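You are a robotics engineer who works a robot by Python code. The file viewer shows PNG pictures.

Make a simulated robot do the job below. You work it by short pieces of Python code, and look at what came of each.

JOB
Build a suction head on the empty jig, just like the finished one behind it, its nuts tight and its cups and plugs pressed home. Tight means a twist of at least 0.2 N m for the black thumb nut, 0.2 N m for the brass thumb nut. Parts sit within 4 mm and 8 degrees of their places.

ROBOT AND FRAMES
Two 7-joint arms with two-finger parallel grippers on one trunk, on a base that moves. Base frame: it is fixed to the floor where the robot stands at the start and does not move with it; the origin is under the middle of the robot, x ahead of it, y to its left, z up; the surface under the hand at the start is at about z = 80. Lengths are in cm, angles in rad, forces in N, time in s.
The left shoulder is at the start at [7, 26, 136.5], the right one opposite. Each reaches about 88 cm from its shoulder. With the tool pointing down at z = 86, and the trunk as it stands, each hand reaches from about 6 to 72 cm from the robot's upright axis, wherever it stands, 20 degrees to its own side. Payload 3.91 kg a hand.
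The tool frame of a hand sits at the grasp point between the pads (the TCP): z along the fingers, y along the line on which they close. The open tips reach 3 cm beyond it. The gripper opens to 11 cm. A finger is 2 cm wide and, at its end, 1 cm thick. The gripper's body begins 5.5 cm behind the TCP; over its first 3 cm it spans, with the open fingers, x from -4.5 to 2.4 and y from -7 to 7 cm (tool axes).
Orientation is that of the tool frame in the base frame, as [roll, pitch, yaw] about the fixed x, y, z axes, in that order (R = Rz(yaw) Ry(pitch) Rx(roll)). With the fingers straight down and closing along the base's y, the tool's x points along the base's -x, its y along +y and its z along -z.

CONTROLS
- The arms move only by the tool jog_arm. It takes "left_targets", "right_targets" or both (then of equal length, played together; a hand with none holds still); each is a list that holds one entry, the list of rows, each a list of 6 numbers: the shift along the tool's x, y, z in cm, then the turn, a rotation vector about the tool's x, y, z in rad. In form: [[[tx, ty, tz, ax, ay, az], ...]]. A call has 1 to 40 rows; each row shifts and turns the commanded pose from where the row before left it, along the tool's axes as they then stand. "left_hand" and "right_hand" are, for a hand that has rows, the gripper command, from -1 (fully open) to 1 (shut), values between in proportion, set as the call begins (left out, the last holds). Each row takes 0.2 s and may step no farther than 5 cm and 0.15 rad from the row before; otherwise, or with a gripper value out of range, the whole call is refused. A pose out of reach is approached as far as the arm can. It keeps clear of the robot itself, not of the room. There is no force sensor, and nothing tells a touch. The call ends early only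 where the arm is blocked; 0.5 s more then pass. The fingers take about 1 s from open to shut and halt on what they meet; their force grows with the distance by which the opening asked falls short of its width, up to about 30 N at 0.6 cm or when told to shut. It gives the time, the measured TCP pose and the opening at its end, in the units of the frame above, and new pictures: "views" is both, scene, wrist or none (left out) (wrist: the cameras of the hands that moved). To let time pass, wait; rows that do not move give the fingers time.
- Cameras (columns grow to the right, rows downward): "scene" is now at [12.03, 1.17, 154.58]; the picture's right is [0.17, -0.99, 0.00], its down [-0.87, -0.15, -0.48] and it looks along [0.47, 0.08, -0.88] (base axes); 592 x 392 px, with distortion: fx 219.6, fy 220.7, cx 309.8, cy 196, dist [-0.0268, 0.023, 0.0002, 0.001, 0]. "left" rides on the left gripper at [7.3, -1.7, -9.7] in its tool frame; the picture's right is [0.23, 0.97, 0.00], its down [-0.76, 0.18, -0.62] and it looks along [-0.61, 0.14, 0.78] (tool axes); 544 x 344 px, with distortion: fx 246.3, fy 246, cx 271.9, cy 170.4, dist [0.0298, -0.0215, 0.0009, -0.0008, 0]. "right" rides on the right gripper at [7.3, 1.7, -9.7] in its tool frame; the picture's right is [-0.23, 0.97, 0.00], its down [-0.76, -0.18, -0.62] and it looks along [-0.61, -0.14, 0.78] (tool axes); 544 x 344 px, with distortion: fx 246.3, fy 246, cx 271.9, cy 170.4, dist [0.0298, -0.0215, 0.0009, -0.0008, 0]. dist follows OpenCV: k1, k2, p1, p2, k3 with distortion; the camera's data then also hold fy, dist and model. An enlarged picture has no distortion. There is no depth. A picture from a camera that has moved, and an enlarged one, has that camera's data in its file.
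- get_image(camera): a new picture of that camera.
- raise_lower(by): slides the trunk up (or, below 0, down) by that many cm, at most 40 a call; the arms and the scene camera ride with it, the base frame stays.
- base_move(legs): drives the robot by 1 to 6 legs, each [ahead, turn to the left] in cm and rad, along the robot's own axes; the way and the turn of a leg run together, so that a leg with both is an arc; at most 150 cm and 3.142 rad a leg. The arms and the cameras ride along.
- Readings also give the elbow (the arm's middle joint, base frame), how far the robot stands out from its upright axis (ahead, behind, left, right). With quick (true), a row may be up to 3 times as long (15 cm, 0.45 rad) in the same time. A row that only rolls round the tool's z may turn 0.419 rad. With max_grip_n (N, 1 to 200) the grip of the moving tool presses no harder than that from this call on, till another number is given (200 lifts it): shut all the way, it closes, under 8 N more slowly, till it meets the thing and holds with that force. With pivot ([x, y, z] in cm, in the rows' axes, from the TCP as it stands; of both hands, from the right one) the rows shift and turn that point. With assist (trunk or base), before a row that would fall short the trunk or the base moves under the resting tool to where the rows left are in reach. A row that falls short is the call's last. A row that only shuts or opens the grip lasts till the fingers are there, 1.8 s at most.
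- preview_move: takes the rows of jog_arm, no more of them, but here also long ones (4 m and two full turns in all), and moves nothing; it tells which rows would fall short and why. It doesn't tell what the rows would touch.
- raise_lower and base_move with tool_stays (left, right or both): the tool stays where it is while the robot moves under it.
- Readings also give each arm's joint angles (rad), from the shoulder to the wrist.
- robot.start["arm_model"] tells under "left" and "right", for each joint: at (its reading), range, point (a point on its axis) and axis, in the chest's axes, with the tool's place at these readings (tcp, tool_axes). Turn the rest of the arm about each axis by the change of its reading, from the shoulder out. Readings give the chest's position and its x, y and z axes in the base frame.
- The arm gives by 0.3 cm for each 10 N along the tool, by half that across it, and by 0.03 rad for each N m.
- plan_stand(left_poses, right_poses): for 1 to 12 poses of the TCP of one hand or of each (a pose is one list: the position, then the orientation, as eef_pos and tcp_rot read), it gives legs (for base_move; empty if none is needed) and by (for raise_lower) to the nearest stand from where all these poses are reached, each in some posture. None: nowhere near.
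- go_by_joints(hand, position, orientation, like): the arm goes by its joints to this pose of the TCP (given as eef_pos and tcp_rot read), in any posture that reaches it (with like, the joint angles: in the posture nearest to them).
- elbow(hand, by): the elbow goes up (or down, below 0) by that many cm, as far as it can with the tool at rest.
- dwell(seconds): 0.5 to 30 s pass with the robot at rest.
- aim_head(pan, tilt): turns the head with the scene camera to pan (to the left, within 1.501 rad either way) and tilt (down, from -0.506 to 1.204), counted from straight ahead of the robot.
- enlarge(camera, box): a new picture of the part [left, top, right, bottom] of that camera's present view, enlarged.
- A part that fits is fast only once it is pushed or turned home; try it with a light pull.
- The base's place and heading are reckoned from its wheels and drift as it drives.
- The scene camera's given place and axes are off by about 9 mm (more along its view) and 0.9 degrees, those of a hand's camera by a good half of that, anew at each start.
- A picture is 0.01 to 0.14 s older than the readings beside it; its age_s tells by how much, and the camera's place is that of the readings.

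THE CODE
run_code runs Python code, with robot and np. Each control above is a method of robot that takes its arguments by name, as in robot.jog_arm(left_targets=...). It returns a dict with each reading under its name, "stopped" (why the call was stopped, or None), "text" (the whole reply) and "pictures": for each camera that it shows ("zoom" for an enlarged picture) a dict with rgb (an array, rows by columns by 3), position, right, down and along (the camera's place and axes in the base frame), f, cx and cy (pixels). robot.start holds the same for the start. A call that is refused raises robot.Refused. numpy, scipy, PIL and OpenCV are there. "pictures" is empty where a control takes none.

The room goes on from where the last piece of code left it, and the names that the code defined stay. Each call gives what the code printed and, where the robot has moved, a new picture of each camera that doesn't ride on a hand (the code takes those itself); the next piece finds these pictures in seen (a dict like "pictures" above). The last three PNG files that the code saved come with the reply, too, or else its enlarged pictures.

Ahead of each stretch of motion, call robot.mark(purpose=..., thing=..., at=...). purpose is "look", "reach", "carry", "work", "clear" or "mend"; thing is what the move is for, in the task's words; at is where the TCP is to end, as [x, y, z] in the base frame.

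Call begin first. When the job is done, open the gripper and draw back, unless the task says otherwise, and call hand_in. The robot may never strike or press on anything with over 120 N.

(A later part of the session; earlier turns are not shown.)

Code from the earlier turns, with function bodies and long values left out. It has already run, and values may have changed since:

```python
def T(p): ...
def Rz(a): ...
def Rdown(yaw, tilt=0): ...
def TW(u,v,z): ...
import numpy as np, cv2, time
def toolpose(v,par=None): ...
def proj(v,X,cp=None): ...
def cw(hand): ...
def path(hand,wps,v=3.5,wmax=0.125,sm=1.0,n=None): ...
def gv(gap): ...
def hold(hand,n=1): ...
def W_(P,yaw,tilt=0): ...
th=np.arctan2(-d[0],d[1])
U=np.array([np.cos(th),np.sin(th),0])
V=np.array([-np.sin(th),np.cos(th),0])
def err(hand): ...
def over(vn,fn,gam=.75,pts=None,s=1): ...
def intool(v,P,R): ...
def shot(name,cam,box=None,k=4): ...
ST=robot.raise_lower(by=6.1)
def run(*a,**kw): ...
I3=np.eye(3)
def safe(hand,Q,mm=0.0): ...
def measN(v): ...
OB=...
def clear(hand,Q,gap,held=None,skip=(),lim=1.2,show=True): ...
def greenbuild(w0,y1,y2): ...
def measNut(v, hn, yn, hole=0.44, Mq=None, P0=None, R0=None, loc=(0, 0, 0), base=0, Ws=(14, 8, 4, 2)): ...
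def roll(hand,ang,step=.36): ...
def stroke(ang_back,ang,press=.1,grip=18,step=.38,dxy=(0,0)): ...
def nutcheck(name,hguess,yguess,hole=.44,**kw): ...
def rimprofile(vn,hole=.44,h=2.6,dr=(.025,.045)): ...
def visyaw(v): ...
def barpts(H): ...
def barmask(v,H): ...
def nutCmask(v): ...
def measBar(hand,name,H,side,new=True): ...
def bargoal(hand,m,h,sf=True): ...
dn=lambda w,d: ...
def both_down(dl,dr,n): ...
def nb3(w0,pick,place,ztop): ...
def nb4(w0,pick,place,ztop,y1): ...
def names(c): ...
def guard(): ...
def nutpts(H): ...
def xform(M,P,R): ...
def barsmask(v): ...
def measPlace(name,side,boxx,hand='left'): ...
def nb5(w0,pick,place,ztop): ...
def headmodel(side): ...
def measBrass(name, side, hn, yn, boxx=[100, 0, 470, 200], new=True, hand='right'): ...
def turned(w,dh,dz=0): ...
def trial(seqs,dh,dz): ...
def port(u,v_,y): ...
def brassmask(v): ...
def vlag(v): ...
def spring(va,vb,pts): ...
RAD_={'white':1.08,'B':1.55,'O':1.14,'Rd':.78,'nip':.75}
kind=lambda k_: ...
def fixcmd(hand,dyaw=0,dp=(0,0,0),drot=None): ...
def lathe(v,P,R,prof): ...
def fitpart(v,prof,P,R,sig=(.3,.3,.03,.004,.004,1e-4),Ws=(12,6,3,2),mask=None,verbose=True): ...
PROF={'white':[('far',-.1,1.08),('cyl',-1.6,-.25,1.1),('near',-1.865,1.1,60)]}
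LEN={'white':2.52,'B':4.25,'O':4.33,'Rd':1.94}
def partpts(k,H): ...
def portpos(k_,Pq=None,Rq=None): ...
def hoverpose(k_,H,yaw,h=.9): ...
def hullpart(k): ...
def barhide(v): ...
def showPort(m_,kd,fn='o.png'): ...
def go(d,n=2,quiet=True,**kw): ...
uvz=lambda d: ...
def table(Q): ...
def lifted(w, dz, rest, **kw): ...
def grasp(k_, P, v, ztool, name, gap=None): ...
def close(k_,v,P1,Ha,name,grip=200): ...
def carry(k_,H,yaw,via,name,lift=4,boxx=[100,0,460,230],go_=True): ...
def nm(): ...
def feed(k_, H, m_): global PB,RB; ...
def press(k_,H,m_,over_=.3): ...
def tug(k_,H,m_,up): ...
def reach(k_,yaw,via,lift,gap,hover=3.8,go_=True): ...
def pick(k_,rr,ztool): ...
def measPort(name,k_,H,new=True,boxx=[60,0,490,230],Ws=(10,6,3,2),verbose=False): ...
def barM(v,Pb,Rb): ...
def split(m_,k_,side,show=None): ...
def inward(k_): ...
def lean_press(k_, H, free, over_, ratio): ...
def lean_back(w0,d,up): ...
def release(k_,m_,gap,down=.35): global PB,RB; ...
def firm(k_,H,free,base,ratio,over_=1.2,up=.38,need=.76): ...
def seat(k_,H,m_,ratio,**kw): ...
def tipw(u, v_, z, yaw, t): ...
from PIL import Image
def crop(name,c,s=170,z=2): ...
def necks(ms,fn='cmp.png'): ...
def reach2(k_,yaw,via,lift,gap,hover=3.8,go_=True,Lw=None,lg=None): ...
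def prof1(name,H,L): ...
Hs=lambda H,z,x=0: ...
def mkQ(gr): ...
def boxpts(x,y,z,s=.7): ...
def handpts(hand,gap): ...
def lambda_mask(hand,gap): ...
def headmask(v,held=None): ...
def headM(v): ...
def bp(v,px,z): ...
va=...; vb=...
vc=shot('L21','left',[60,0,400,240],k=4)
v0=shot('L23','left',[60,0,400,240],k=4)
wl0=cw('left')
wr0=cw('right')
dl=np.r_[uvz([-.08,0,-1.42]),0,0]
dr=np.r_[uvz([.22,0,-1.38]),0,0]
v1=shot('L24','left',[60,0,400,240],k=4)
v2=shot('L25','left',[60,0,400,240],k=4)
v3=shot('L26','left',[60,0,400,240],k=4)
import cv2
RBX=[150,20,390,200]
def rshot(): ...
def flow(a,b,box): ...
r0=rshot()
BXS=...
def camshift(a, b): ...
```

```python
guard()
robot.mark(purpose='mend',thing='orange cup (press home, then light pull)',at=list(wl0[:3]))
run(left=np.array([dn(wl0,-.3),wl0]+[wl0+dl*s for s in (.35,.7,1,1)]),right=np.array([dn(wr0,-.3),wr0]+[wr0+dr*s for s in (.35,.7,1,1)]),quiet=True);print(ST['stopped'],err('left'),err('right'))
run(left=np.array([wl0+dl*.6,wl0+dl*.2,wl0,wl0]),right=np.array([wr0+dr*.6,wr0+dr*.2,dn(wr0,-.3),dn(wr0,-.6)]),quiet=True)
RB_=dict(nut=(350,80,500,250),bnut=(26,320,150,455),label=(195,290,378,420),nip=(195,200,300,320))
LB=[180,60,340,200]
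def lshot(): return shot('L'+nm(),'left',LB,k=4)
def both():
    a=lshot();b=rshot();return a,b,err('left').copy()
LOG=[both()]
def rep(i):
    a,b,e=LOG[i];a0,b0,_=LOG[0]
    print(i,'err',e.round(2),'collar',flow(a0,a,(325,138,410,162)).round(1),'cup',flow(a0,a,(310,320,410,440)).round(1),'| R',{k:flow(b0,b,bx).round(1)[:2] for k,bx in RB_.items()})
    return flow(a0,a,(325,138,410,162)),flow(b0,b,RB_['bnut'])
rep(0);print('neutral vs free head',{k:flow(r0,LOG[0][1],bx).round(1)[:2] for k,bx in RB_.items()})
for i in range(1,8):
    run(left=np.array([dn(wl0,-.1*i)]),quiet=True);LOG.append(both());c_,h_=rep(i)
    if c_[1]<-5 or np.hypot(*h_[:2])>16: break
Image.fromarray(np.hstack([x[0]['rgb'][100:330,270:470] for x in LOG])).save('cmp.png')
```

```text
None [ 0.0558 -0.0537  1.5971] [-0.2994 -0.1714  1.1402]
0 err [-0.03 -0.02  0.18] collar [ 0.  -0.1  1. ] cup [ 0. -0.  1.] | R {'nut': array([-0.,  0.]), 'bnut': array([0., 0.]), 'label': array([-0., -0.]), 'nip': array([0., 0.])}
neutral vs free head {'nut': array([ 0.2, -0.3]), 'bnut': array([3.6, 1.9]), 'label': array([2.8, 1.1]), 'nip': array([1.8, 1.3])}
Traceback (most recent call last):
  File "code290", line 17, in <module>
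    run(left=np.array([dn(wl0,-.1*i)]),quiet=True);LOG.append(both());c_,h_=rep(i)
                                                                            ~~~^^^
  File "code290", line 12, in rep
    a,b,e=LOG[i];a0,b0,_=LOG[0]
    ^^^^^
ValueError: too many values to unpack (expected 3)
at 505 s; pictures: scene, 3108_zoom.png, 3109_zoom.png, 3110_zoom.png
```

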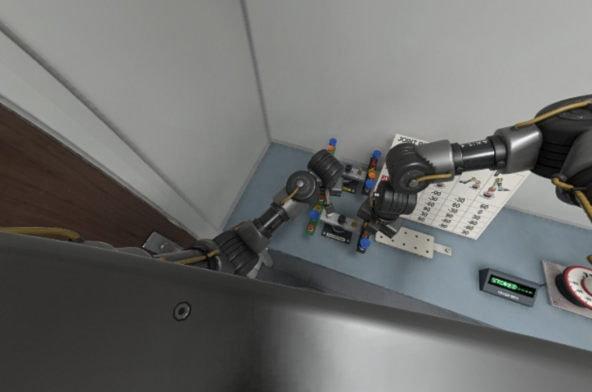

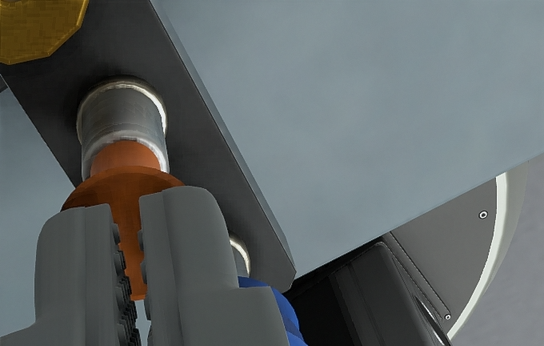

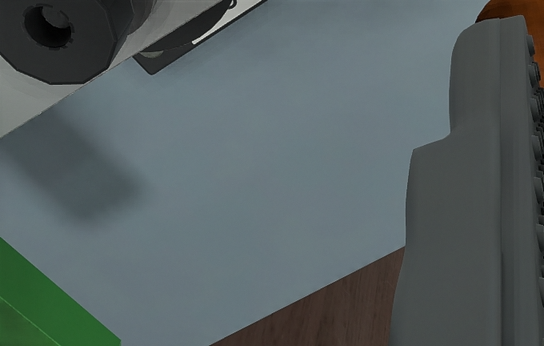

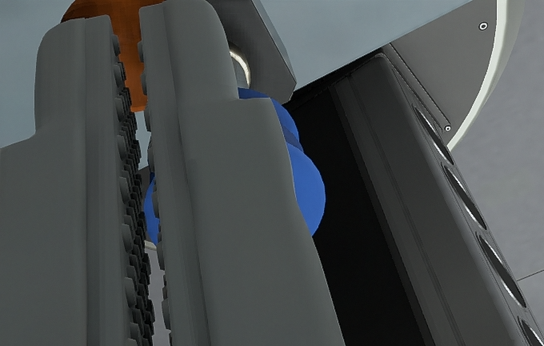

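```python
guard()
PLG=[x for x in LOG if isinstance(x,tuple) and len(x)==3 and isinstance(x[0],dict) and 'rgb' in x[0]];LOG[:]=[x for x in LOG if not any(x is y for y in PLG)];print(len(PLG))
def rep(i):
    a,b,e=PLG[i];a0,b0,_=PLG[0]
    print(i,'err',e.round(2),'collar',flow(a0,a,(325,138,410,162)).round(1),'cup',flow(a0,a,(310,320,410,440)).round(1),'| R',{k:flow(b0,b,bx).round(1)[:2] for k,bx in RB_.items()})
    return flow(a0,a,(325,138,410,162)),flow(b0,b,RB_['bnut'])
c_,h_=rep(1)
for i in range(2,8):
    if c_[1]<-5 or np.hypot(*h_[:2])>16: break
    run(left=np.array([dn(wl0,-.1*i)]),quiet=True);PLG.append(both());c_,h_=rep(i)
Image.fromarray(np.hstack([x[0]['rgb'][100:330,270:470] for x in PLG])).save('cmp.png')
```

```text
2
1 err [-0.04 -0.02  0.08] collar [-0.2  0.   1. ] cup [-0. -0.  1.] | R {'nut': array([ 1.1, -0.9]), 'bnut': array([ 0.8, -0.3]), 'label': array([ 0.3, -0.1]), 'nip': array([ 0.8, -0.5])}
2 err [-0.04 -0.02 -0.01] collar [-0.8  0.4  0.9] cup [-0. -0.  1.] | R {'nut': array([ 0.6, -0.7]), 'bnut': array([ 0.1, -0.2]), 'label': array([-0.2, -0.3]), 'nip': array([ 0.1, -0.7])}
3 err [ 0.13 -0.06  0.26] collar [-1.3 -9.9  1. ] cup [ 0.1 -0.   1. ] | R {'nut': array([-0. , -3.3]), 'bnut': array([-0. , -1.3]), 'label': array([-0.1, -1.2]), 'nip': array([-0.1, -2. ])}
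at 506 s; pictures: scene, cmp.png
```

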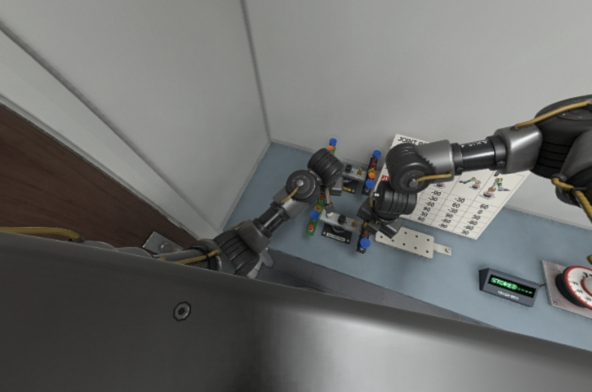

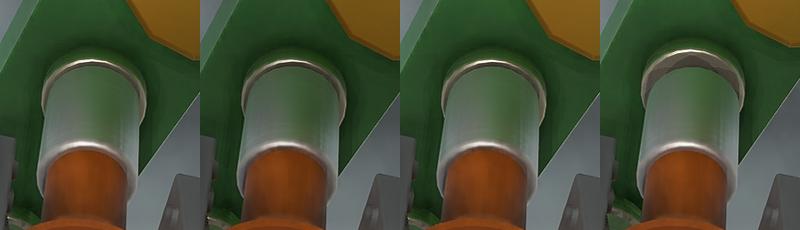

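```python
guard()
for dz in (.2,.1,.2,.3):
    run(left=np.array([dn(wl0,-dz)]),quiet=True);PLG.append(both());print('cmd',dz,end=' ');rep(len(PLG)-1)
```

```text
cmd 0.2 4 err [0.05 0.01 0.28] collar [-0.7 -7.2  1. ] cup [ 0.1 -0.   1. ] | R {'nut': array([-0.3, -3.8]), 'bnut': array([-0.3, -1.2]), 'label': array([-0.2, -1.2]), 'nip': array([-0.3, -2.1])}
cmd 0.1 5 err [0.12 0.01 0.36] collar [-0.8 -4.   1. ] cup [ 0.1 -0.   1. ] | R {'nut': array([ 0.1, -4.1]), 'bnut': array([-0.1, -1.2]), 'label': array([-0. , -1.1]), 'nip': array([-0.1, -2.3])}
cmd 0.2 6 err [ 0.14 -0.02  0.3 ] collar [ 1.4 -5.   1. ] cup [ 0.1 -0.   1. ] | R {'nut': array([-0.2, -3.7]), 'bnut': array([-0.2, -1. ]), 'label': array([-0., -1.]), 'nip': array([-0.2, -2. ])}
cmd 0.3 7 err [ 0.12 -0.18  0.17] collar [ 1.3 -8.   1. ] cup [0.1 0.  1. ] | R {'nut': array([ 0. , -3.8]), 'bnut': array([-0.2, -1. ]), 'label': array([ 0.1, -1. ]), 'nip': array([-0.1, -2.1])}
at 508 s; pictures: scene, 3176_zoom.png, 3177_zoom.png, 3178_zoom.png
```

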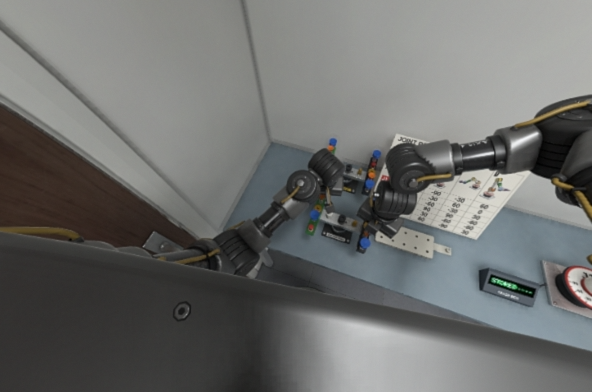

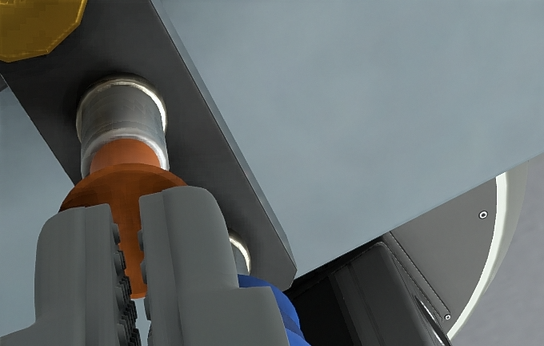

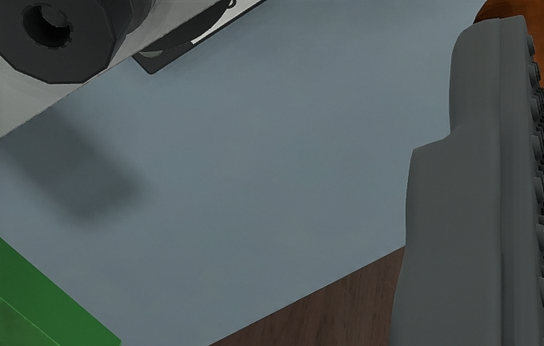

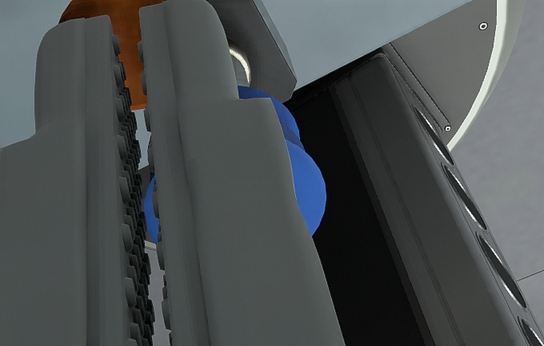

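```python
guard()
wr=cw('right');Rr=toolpose(PLG[-1][1])[1]
gr=wr+np.r_[portpos('B4')-portpos('O2'),0,0]
QR=np.array([wr+(gr-wr)*.35+[0,0,.2,0,0],wr+(gr-wr)*.85+[0,0,.2,0,0],gr]);print(clear('right',QR,.3,lim=1),safe('right',QR))
robot.mark(purpose='reach',thing='blue cup (press home)',at=list(gr[:3]-[0,0,.6]))
run(left=np.array([dn(wl0,-.2),dn(wl0,-.1),dn(wl0,0)]),right=QR,quiet=True);print(err('left'),err('right'))
vR=shot(nm(),'right',[170,50,390,230],k=5);cupR=portpos('B4')+[0,0,4.3]
Pr,Rr_=fitpart(vR,PROF['B'],cupR,I3,sig=(.3,.3,.05,.005,.005,1e-4));Hr=intool(vR,Pr,Rr_);print(T(Pr),Hr[0]);over(vR['name'],'o.png')
vq=shot(nm(),'right',[20,0,400,220],k=4);Image.fromarray(vq['rgb']).save('r.png')
```

```text
near: [('pB4', 0.69, 'row 2', 'hand'), ('pO2', 0.73, 'row 0', 'hand')]
  model: wall,body,j6,j5,j4,j7 [1.   0.65 1.53 0.24 0.3  2.26] end q [ 1.38  0.28 -2.08  2.07 -1.14 -0.42  0.66] elbow [  3. -28. 134.]
preview {'right': 3} every row is in reach
0.69 True
[0.0787 0.055  0.2771] [-0.1021 -0.0808  0.0202]
fit R198 P [40.925  2.002 94.446] rpy [-0.01  0.06 -0.  ] sd [0.017 0.009 0.044 0.004 0.004 0.   ] 25:-0.2/0.2 12:0.2/0.3 17:0.3/0.3 8:-1.9/2.0
[-7.292  -8.6357 94.4456] [-0.0048 -0.1866  3.7504]
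at 509 s; pictures: scene, o.png, r.png
```

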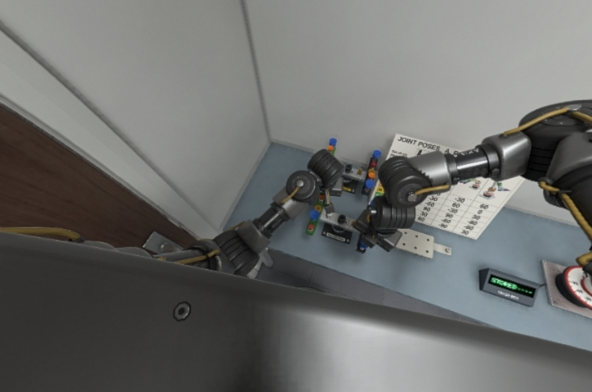

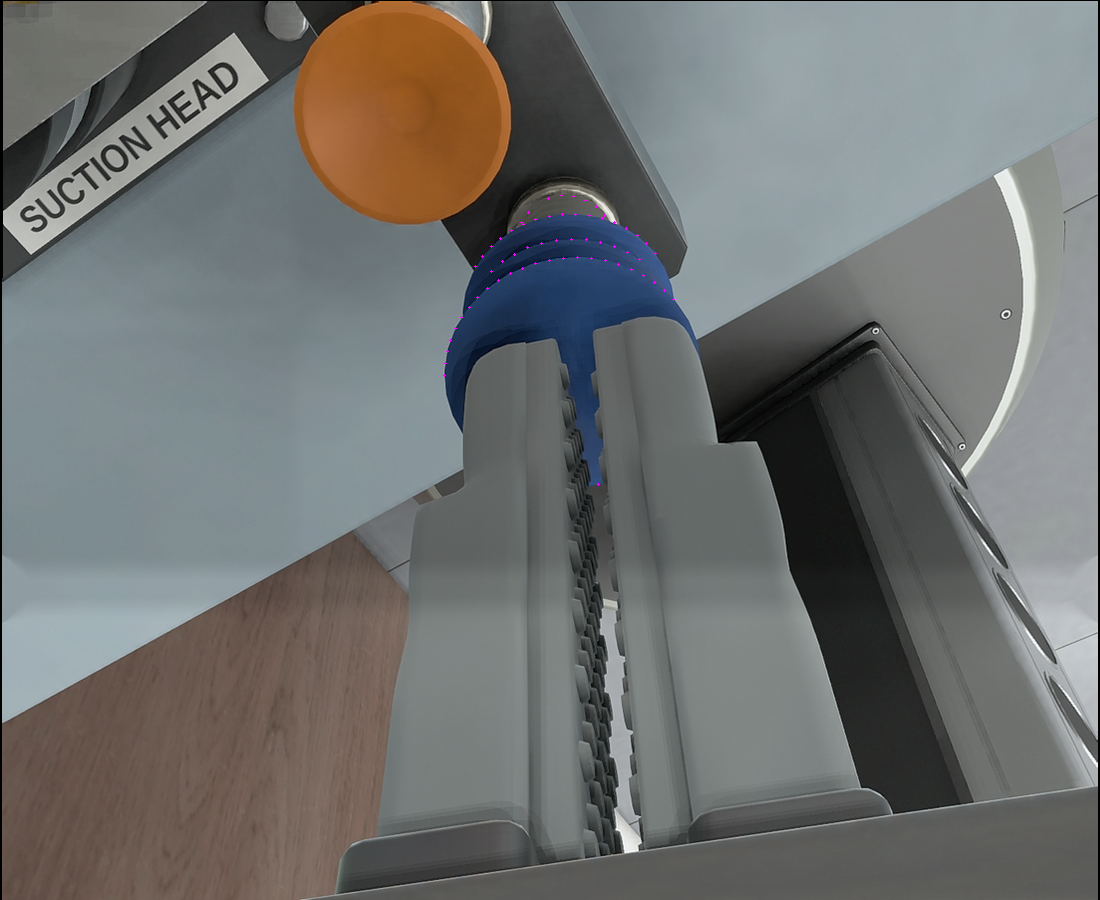

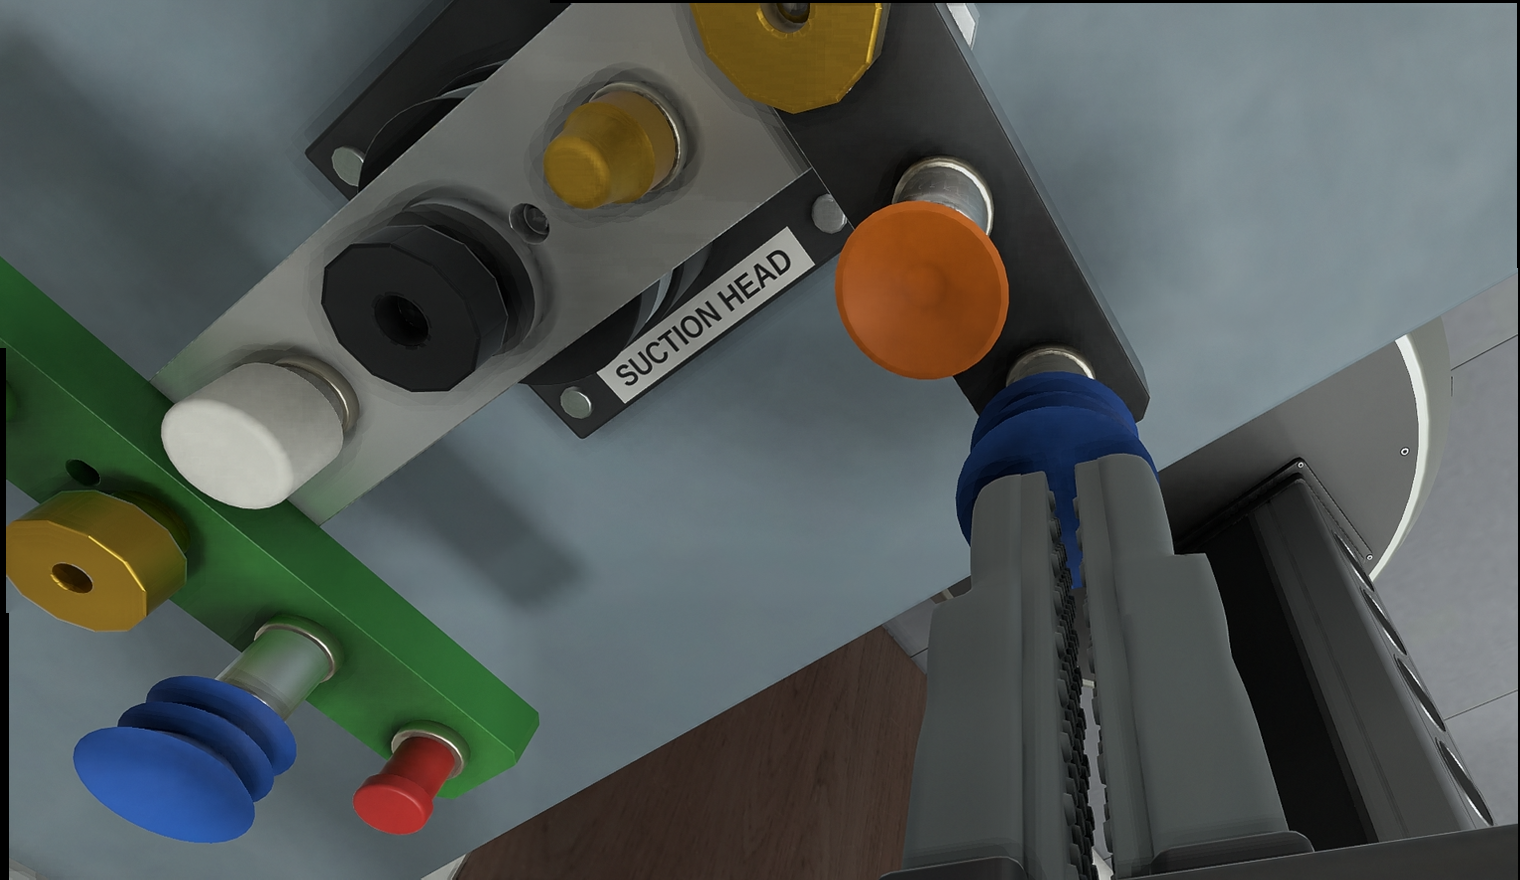

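```python
guard()
def yawpx(v,a_,b_,z):
    d=bp(v,b_,z)-bp(v,a_,z);return np.degrees(np.arctan2(d[1],d[0]))%180
yb=yawpx(vq,(321,524),(810,169),88.08);yj=(yawpx(vq,(577,402),(829,213),81)+yawpx(vq,(626,403),(815,264),80.8))/2;print(yb,yj)
e_=np.radians(np.clip(yj-yb,-1.5,1.5));sq=np.r_[uvz([-8.8*e_,3.7*e_,0]),0,0];print(sq)
wr=cw('right');wr1=wr+np.r_[toolpose(vR)[1]@[0,-.12,0]+uvz([8.7*e_*.7,-7.2*e_*.7,0]),0,0];wl1=wl0+sq
robot.mark(purpose='work',thing='orange cup and blue cup (press home)',at=list(wl1[:3]))
dl=np.r_[uvz([-.08,0,-1.25]),0,0];dr=np.r_[uvz([.18,0,-1.05]),0,0];wr0=dn(wr1,.7)
run(left=np.array([wl0+sq*.6,wl1]+[wl1+dl*s for s in (.35,.7,1,1)]),right=np.array([dn(wr1,.35),wr0]+[wr0+dr*s for s in (.35,.7,1,1)]),quiet=True);print(ST['stopped'],err('left'),err('right'))
v1=lshot()
run(left=np.array([wl1+dl*.6,wl1+dl*.25,dn(wl1,.06)]),right=np.array([wr0+dr*.55,wr0+dr*.1,dn(wr0,-.7)]),quiet=True);print(err('left'),err('right'))
v2=lshot();vq=shot(nm(),'right',[20,0,400,220],k=4);Image.fromarray(vq['rgb']).save('r.png')
Image.fromarray(np.hstack([x['rgb'][100:330,270:470] for x in (PLG[0][0],v1,v2)])).resize((1200,460)).save('cmp.png')
```

```text
103.78177331719645 105.42221911211558
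[-0.2478  0.0322  0.      0.      0.    ]
None [ 0.2636 -0.0159  1.5371] [-0.4036 -0.2034  0.9799]
[0.2265 0.0028 0.3271] [-0.05   -0.2556 -0.0501]
at 512 s; pictures: scene, r.png, cmp.png
```

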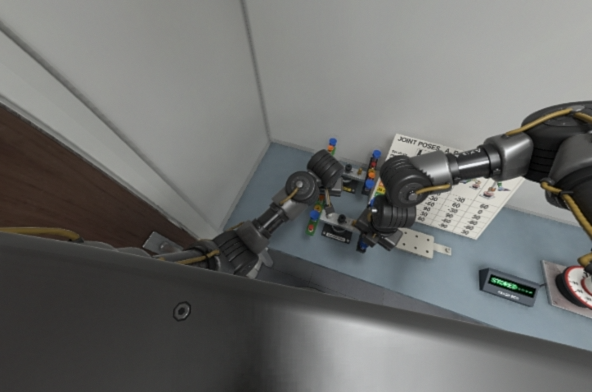

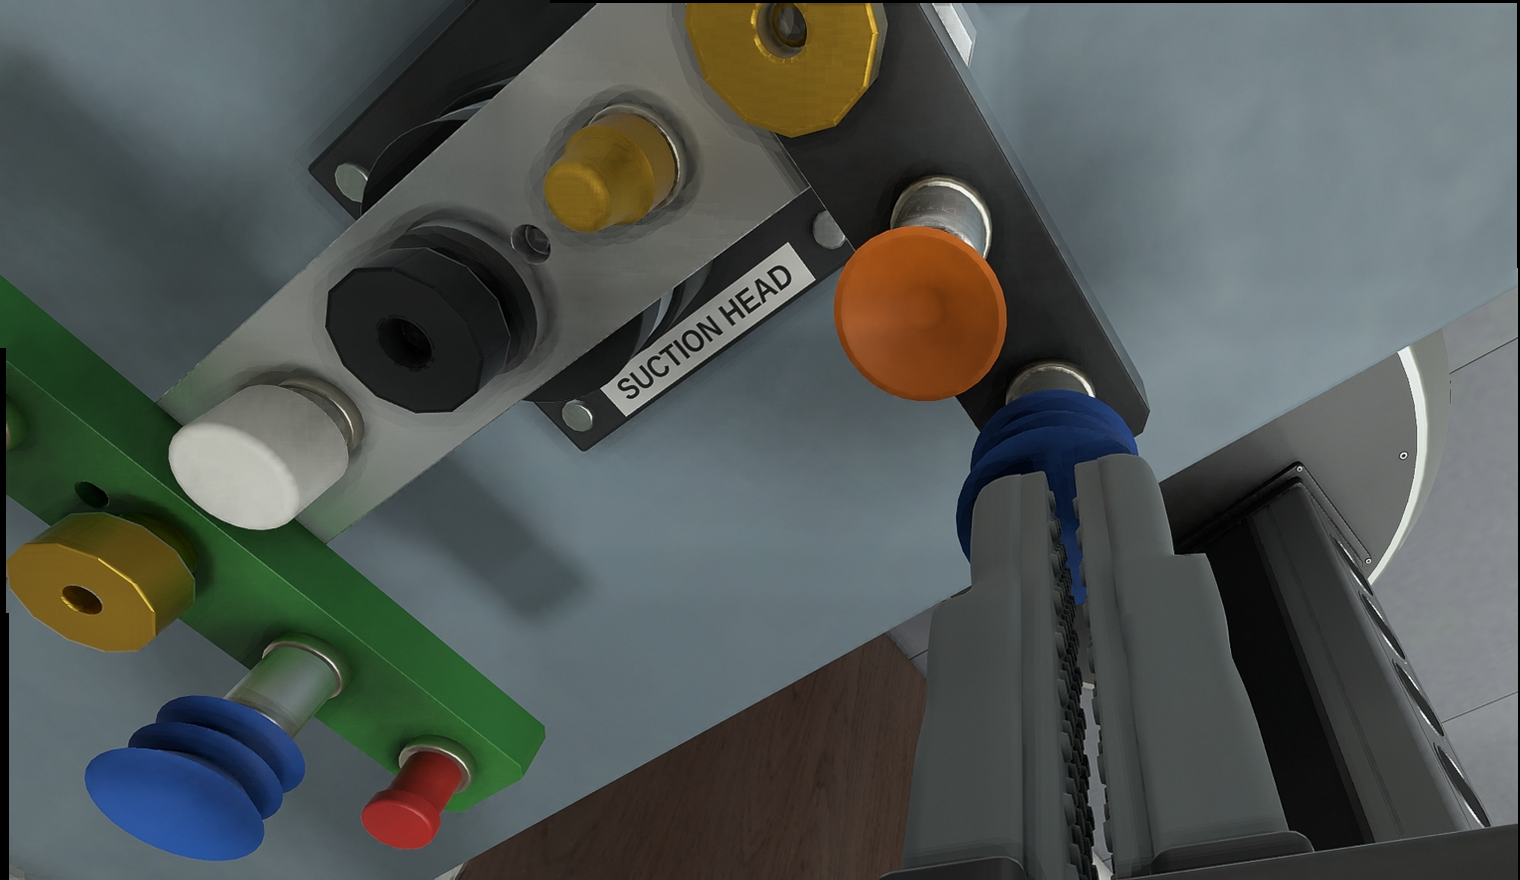

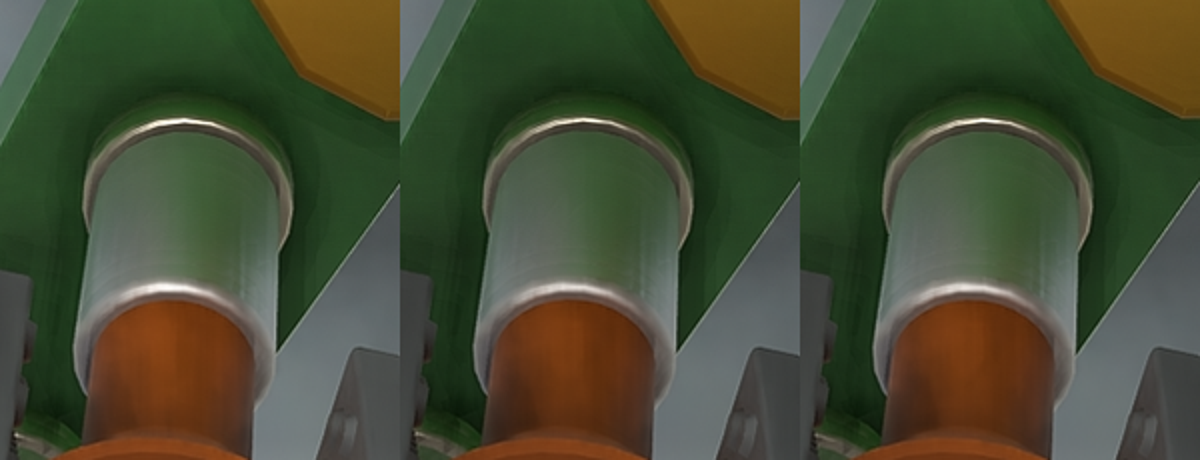

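```python
guard()
yb=yawpx(vq,(327,543),(809,187),88.08);yj=(yawpx(vq,(578,416),(829,230),81)+yawpx(vq,(627,416),(816,279),80.8))/2;print(yb,yj)
PB,RB=np.array([45.72,12.27,88.08]),Rz(np.radians(105.4+yb-yj))
for k_ in ('B1','B2','B3','B4','O1','O2','Rd1','Rd2'):
    p=portpos(k_);OB['p'+k_]=('c',*T(p)[:2],RAD_[kind(k_)],p[2]+LEN[kind(k_)])
wl=cw('left');wr=cw('right')
robot.mark(purpose='clear',thing='orange cup',at=list(wl[:3]+[0,0,2.8]))
run(left=hold('left',2),lg=gv(3.3),quiet=True)
Q1=np.array([dn(wl,-.8),dn(wl,-2.1),wl+np.r_[uvz([-.3,0,3.0]),0,0]]);print(clear('left',Q1,3.3,lim=1,skip=('pO1',)),safe('left',Q1,-.02));run(left=Q1,quiet=True)
plug=portpos('Rd1')+[0,0,1.94];yw,t=16,.095;Rt=Rdown(th+np.radians(yw),t);gl=W_(plug+[0,0,.7]-Rt@[.3,0,3.0]-[.15,0,.25],th+np.radians(yw),t)
wl=cw('left');a1=gl+np.r_[uvz([-.5,0,2.9]),0,.04]
QL=path('left',[a1,gl+np.r_[uvz([-.15,0,.8]),0,.01],gl],v=2.6)
p2=T(portpos('Rd2'));gr=tipw(p2[0]+.1,p2[1],92.9,160,0)
QR=path('right',[wr+[0,0,.6,0,0],gr+np.r_[uvz([-.2,0,2.9]),0,0],gr+[0,0,.8,0,0],gr],n=len(QL))
table(QL);table(QR);print(clear('left',QL,.4,lim=1),clear('right',QR,.3,lim=1),safe('left',QL,-.02),safe('right',QR))
```

```text
104.40676484917347 105.32416629258526
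  near: []
  model: wall,body,j6,j5,j4,j7 [0.18 0.02 0.1  1.35 0.73 2.17] end q [ 0.32 -0.12 -0.61  1.64 -0.03 -1.85  0.75] elbow [-26.  23. 108.]
preview {'left': 3} every row is in reach
1 True
[[ 2.5  8.8 98.4 14.1]
 [ 0.2  8.9 98.4 14.5]
 [-2.5  8.9 98.4 15. ]
 [-5.2  8.9 98.4 15.5]
 [-7.3  8.9 98.  15.9]
 [-7.2  8.9 96.  16. ]
 [-7.1  8.9 95.6 16. ]]
[[ -6.9  -8.8  98.3 160. ]
 [ -5.1  -8.8  98.7 160. ]
 [ -2.1  -8.8  98.8 160. ]
 [  0.8  -8.8  98.8 160. ]
 [  3.2  -8.8  98.  160. ]
 [  3.6  -8.8  96.2 160. ]
 [  3.6  -8.8  95.9 160. ]]
  near: [('pB1', 0.76, 'row 6', 'hand'), ('pO1', 0.9, 'row 0', 'hand'), ('pRd1', 0.39, 'row 6', 'hand')]
  near: [('pB3', 0.75, 'row 6', 'hand'), ('pB4', 0.75, 'row 0', 'hand'), ('pRd2', 0.81, 'row 6', 'hand')]
  model: wall,body,j6,j5,j4,j7 [0.1  0.02 0.   1.36 0.43 2.03] end q [ 0.12 -0.02 -0.71  1.86 -0.01 -1.9   0.86] elbow [-34.  25. 106.]
preview {'left': 7} every row is in reach
  model: wall,body,j6,j5,j4,j7 [1.   0.66 1.54 0.23 0.3  2.27] end q [ 1.38  0.32 -2.06  1.68 -1.04 -0.23  0.26] elbow [  3. -29. 134.]
preview {'right': 7} every row is in reach
0.39 0.75 True True
at 513 s; pictures: scene
```

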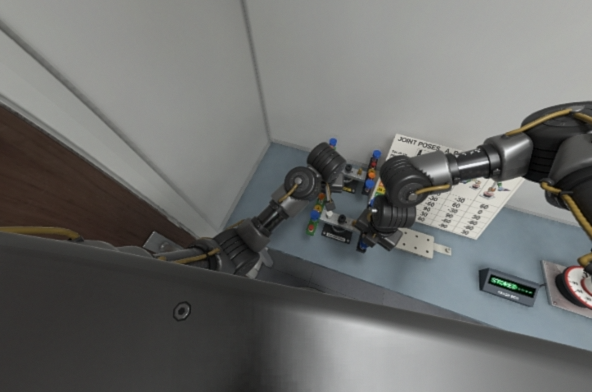

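```python
guard()
QL2=np.vstack([QL[:5],gl+np.r_[uvz([-.4,0,1.7]),0,.02],gl+np.r_[uvz([-.1,0,.5]),0,0],gl]);QR2=np.vstack([QR[:5],gr+np.r_[uvz([-.15,0,1.4]),0,0],gr+[0,0,.4,0,0],gr])
robot.mark(purpose='reach',thing='red plugs (press home)',at=list(gl[:3]-[0,0,.6]))
print(run(left=QL2,right=QR2,lg=gv(.3)))
vL=shot('L'+nm(),'left',[170,40,390,220],k=5)
for du in (0,.15):
    P,R=fitpart(vL,PROF['Rd'],plug+uvz([du,0,0]),I3,sig=(.3,.3,.04,.005,.005,1e-4),Ws=(8,5,3,2));Hl=intool(vL,P,R);print(T(P),Hl[0])
over(vL['name'],'o.png')
vR=shot(nm(),'right',[170,50,390,230],k=5)
Pr,Rr_=fitpart(vR,PROF['Rd'],portpos('Rd2')+[0,0,1.94],I3,sig=(.3,.3,.04,.005,.005,1e-4),Ws=(8,5,3,2));Hr=intool(vR,Pr,Rr_);print(T(Pr),Hr[0]);over(vR['name'],'o2.png')
```

```text
left P [36.56 19.08 95.88] T [-6.97  8.99 95.88] err [0.15 0.08 0.33] [0.    0.003 0.003] gap 0.39 q [0.129, -0.023, -0.709, 1.871, -0.007, -1.922, 0.85] elbowT [-33.  25. 105.]
right P [51.31  4.67 95.94] T [ 3.43 -8.82 95.94] err [-0.19 -0.03  0.04] [ 0.002 -0.     0.006] gap 0.3 q [1.393, 0.328, -2.059, 1.703, -1.047, -0.237, 0.276] elbowT [  3. -29. 134.]
t 515.4 chest [3.2, 0.44, 142.43] stopped: None
True
fit LR203 P [36.501 18.897 92.084] rpy [0.01 0.01 0.  ] sd [0.021 0.019 0.04  0.005 0.005 0.   ] 2:2.7/2.7 8:-0.1/0.3 6:0.1/0.4 6:1.3/1.3
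[-7.072   8.8279 92.0839] [ 0.4942 -0.1211  3.7114]
fit LR203 P [36.498 18.899 92.085] rpy [0.01 0.01 0.  ] sd [0.021 0.019 0.04  0.005 0.005 0.   ] 2:2.8/2.8 8:-0.0/0.2 6:-0.1/0.4 6:1.5/1.6
[-7.0742  8.8311 92.0847] [ 0.4953 -0.1174  3.7105]
fit R204 P [51.522  4.774 92.084] rpy [-0.    0.01  0.  ] sd [0.022 0.013 0.039 0.005 0.005 0.   ] 1:0.9/0.9 8:0.0/0.2 6:0.7/1.0 6:0.3/0.3
[ 3.6602 -8.7761 92.0839] [ 0.1942 -0.1639  3.8729]
at 515 s; pictures: scene, o.png, o2.png
```

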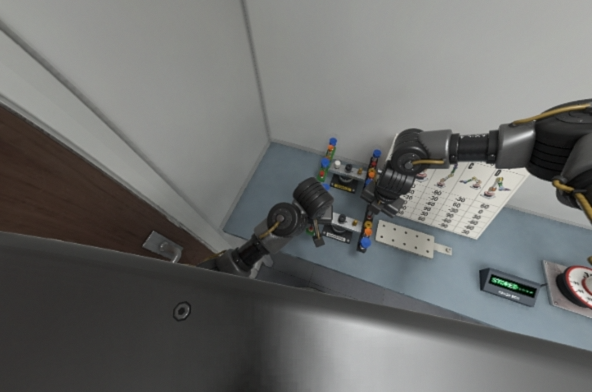

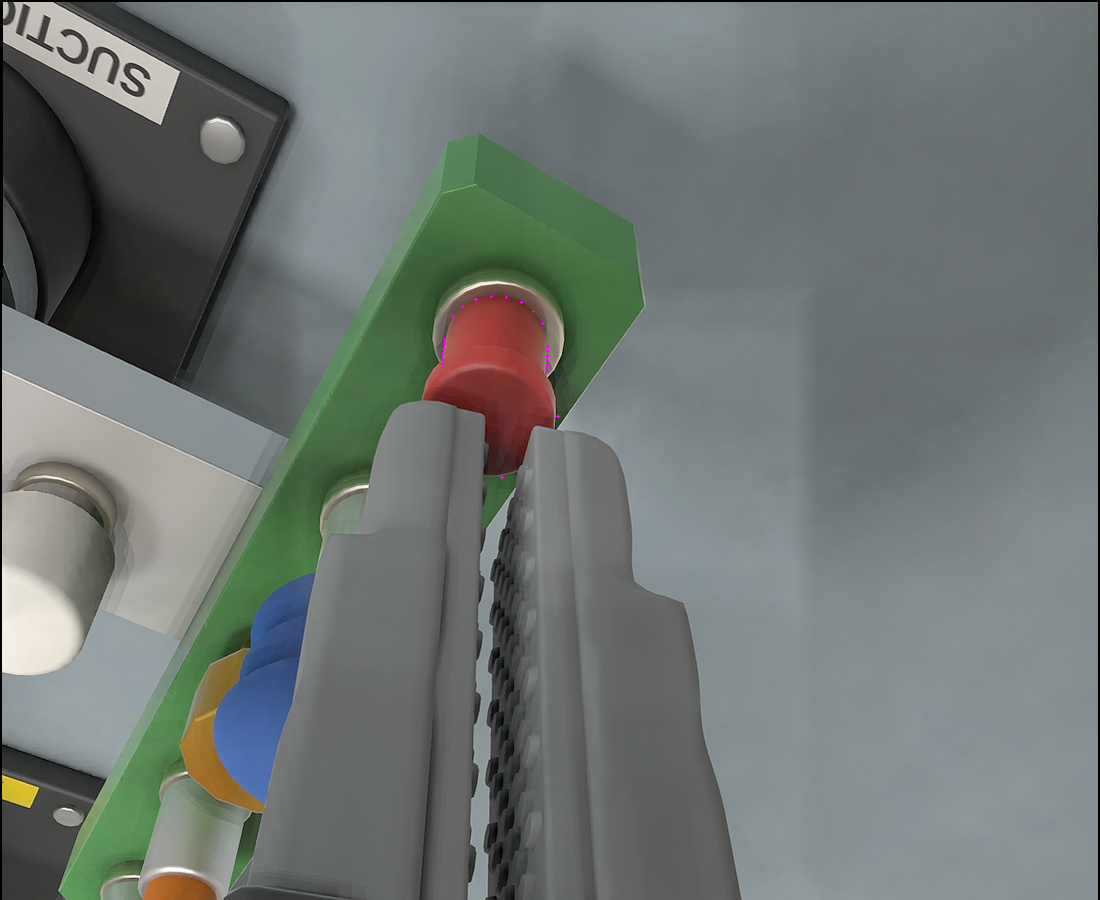

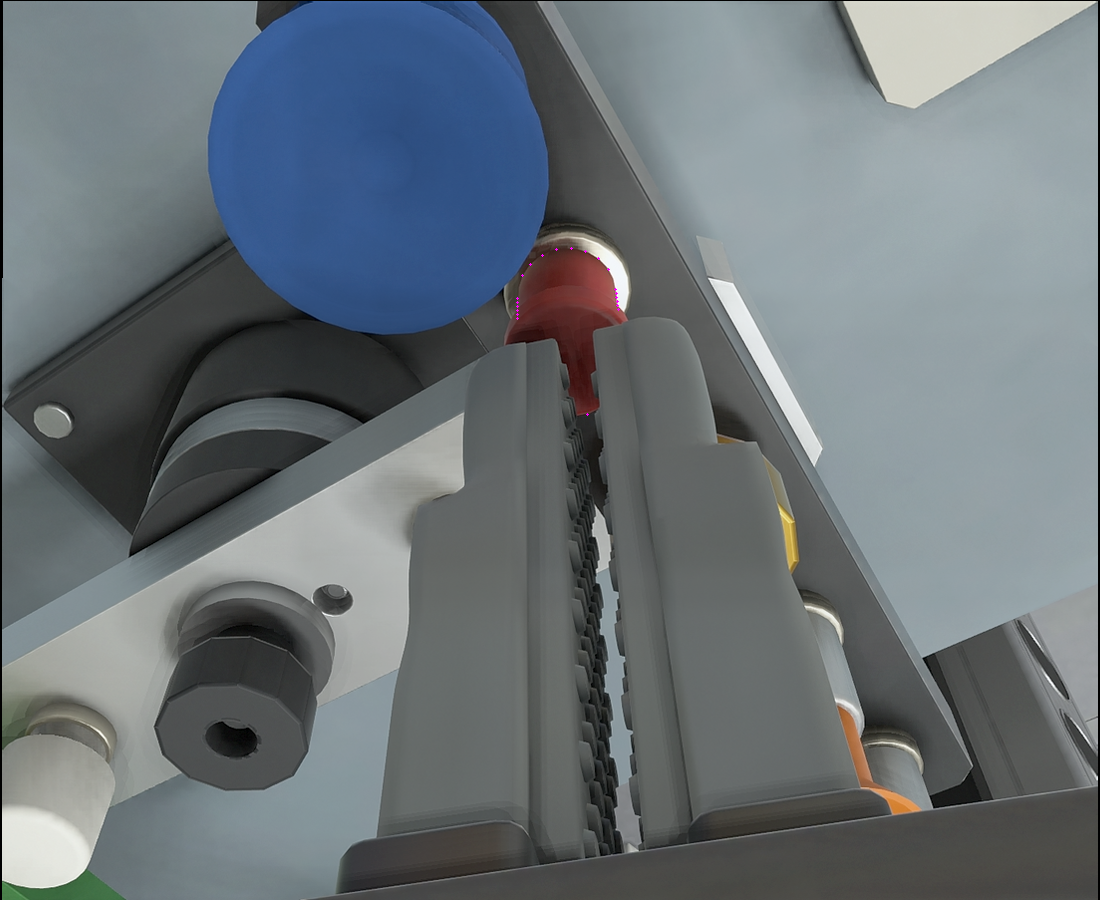

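```python
guard()
wl=cw('left');wr=cw('right');wl0=wl+np.r_[toolpose(vL)[1]@[0,-.08,0]+[0,0,-.65],0,0];wr0=wr+np.r_[toolpose(vR)[1]@[.12,-.12,0]+[0,0,-.85],0,0]
dl=np.r_[uvz([.08,0,-1.05]),0,0];dr=np.r_[uvz([.22,0,-1.15]),0,0]
robot.mark(purpose='work',thing='red plugs (press home)',at=list(wl0[:3]))
run(left=np.array([dn(wl0,-.3),wl0]+[wl0+dl*s for s in (.35,.7,1,1)]),right=np.array([dn(wr0,-.4),wr0]+[wr0+dr*s for s in (.35,.7,1,1)]),quiet=True);print(ST['stopped'],err('left'),err('right'))
a1=shot('L'+nm(),'left',[170,40,390,220],k=4);b1=shot(nm(),'right',[170,40,390,220],k=4)
robot.mark(purpose='clear',thing='red plugs',at=list(wl0[:3]+[0,0,3.6]))
QL=np.array([wl0+dl*.5,dn(wl0,-.2),wl0+np.r_[uvz([-.2,0,1.8]),0,.02],wl0+np.r_[uvz([-.5,0,3.5]),0,.04]]);QR=np.array([wr0+dr*.5,dn(wr0,-.2),wr0+np.r_[uvz([-.15,0,1.9]),0,0],wr0+np.r_[uvz([-.3,0,3.8]),0,0]])
print(safe('left',QL,-.02));print(run(left=QL,right=QR,quiet=True))
a2=shot('L'+nm(),'left',[40,0,400,240],k=4);b2=shot(nm(),'right',[40,0,440,260],k=4)
Image.fromarray(np.hstack([a1['rgb'],b1['rgb']])).save('cmp.png');Image.fromarray(a2['rgb']).save('l.png');Image.fromarray(b2['rgb']).save('r.png')
```

```text
None [-0.039  -0.0601  1.2272] [-0.4169 -0.1408  1.1798]
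  model: wall,body,j6,j5,j4,j7 [ 0.1   0.05 -0.01  1.37  0.41  2.02] end q [ 0.14  0.   -0.75  1.95 -0.02 -1.97  0.9 ] elbow [-33.  26. 106.]
preview {'left': 4} every row is in reach
False
True
at 518 s; pictures: scene, cmp.png, l.png, r.png
```

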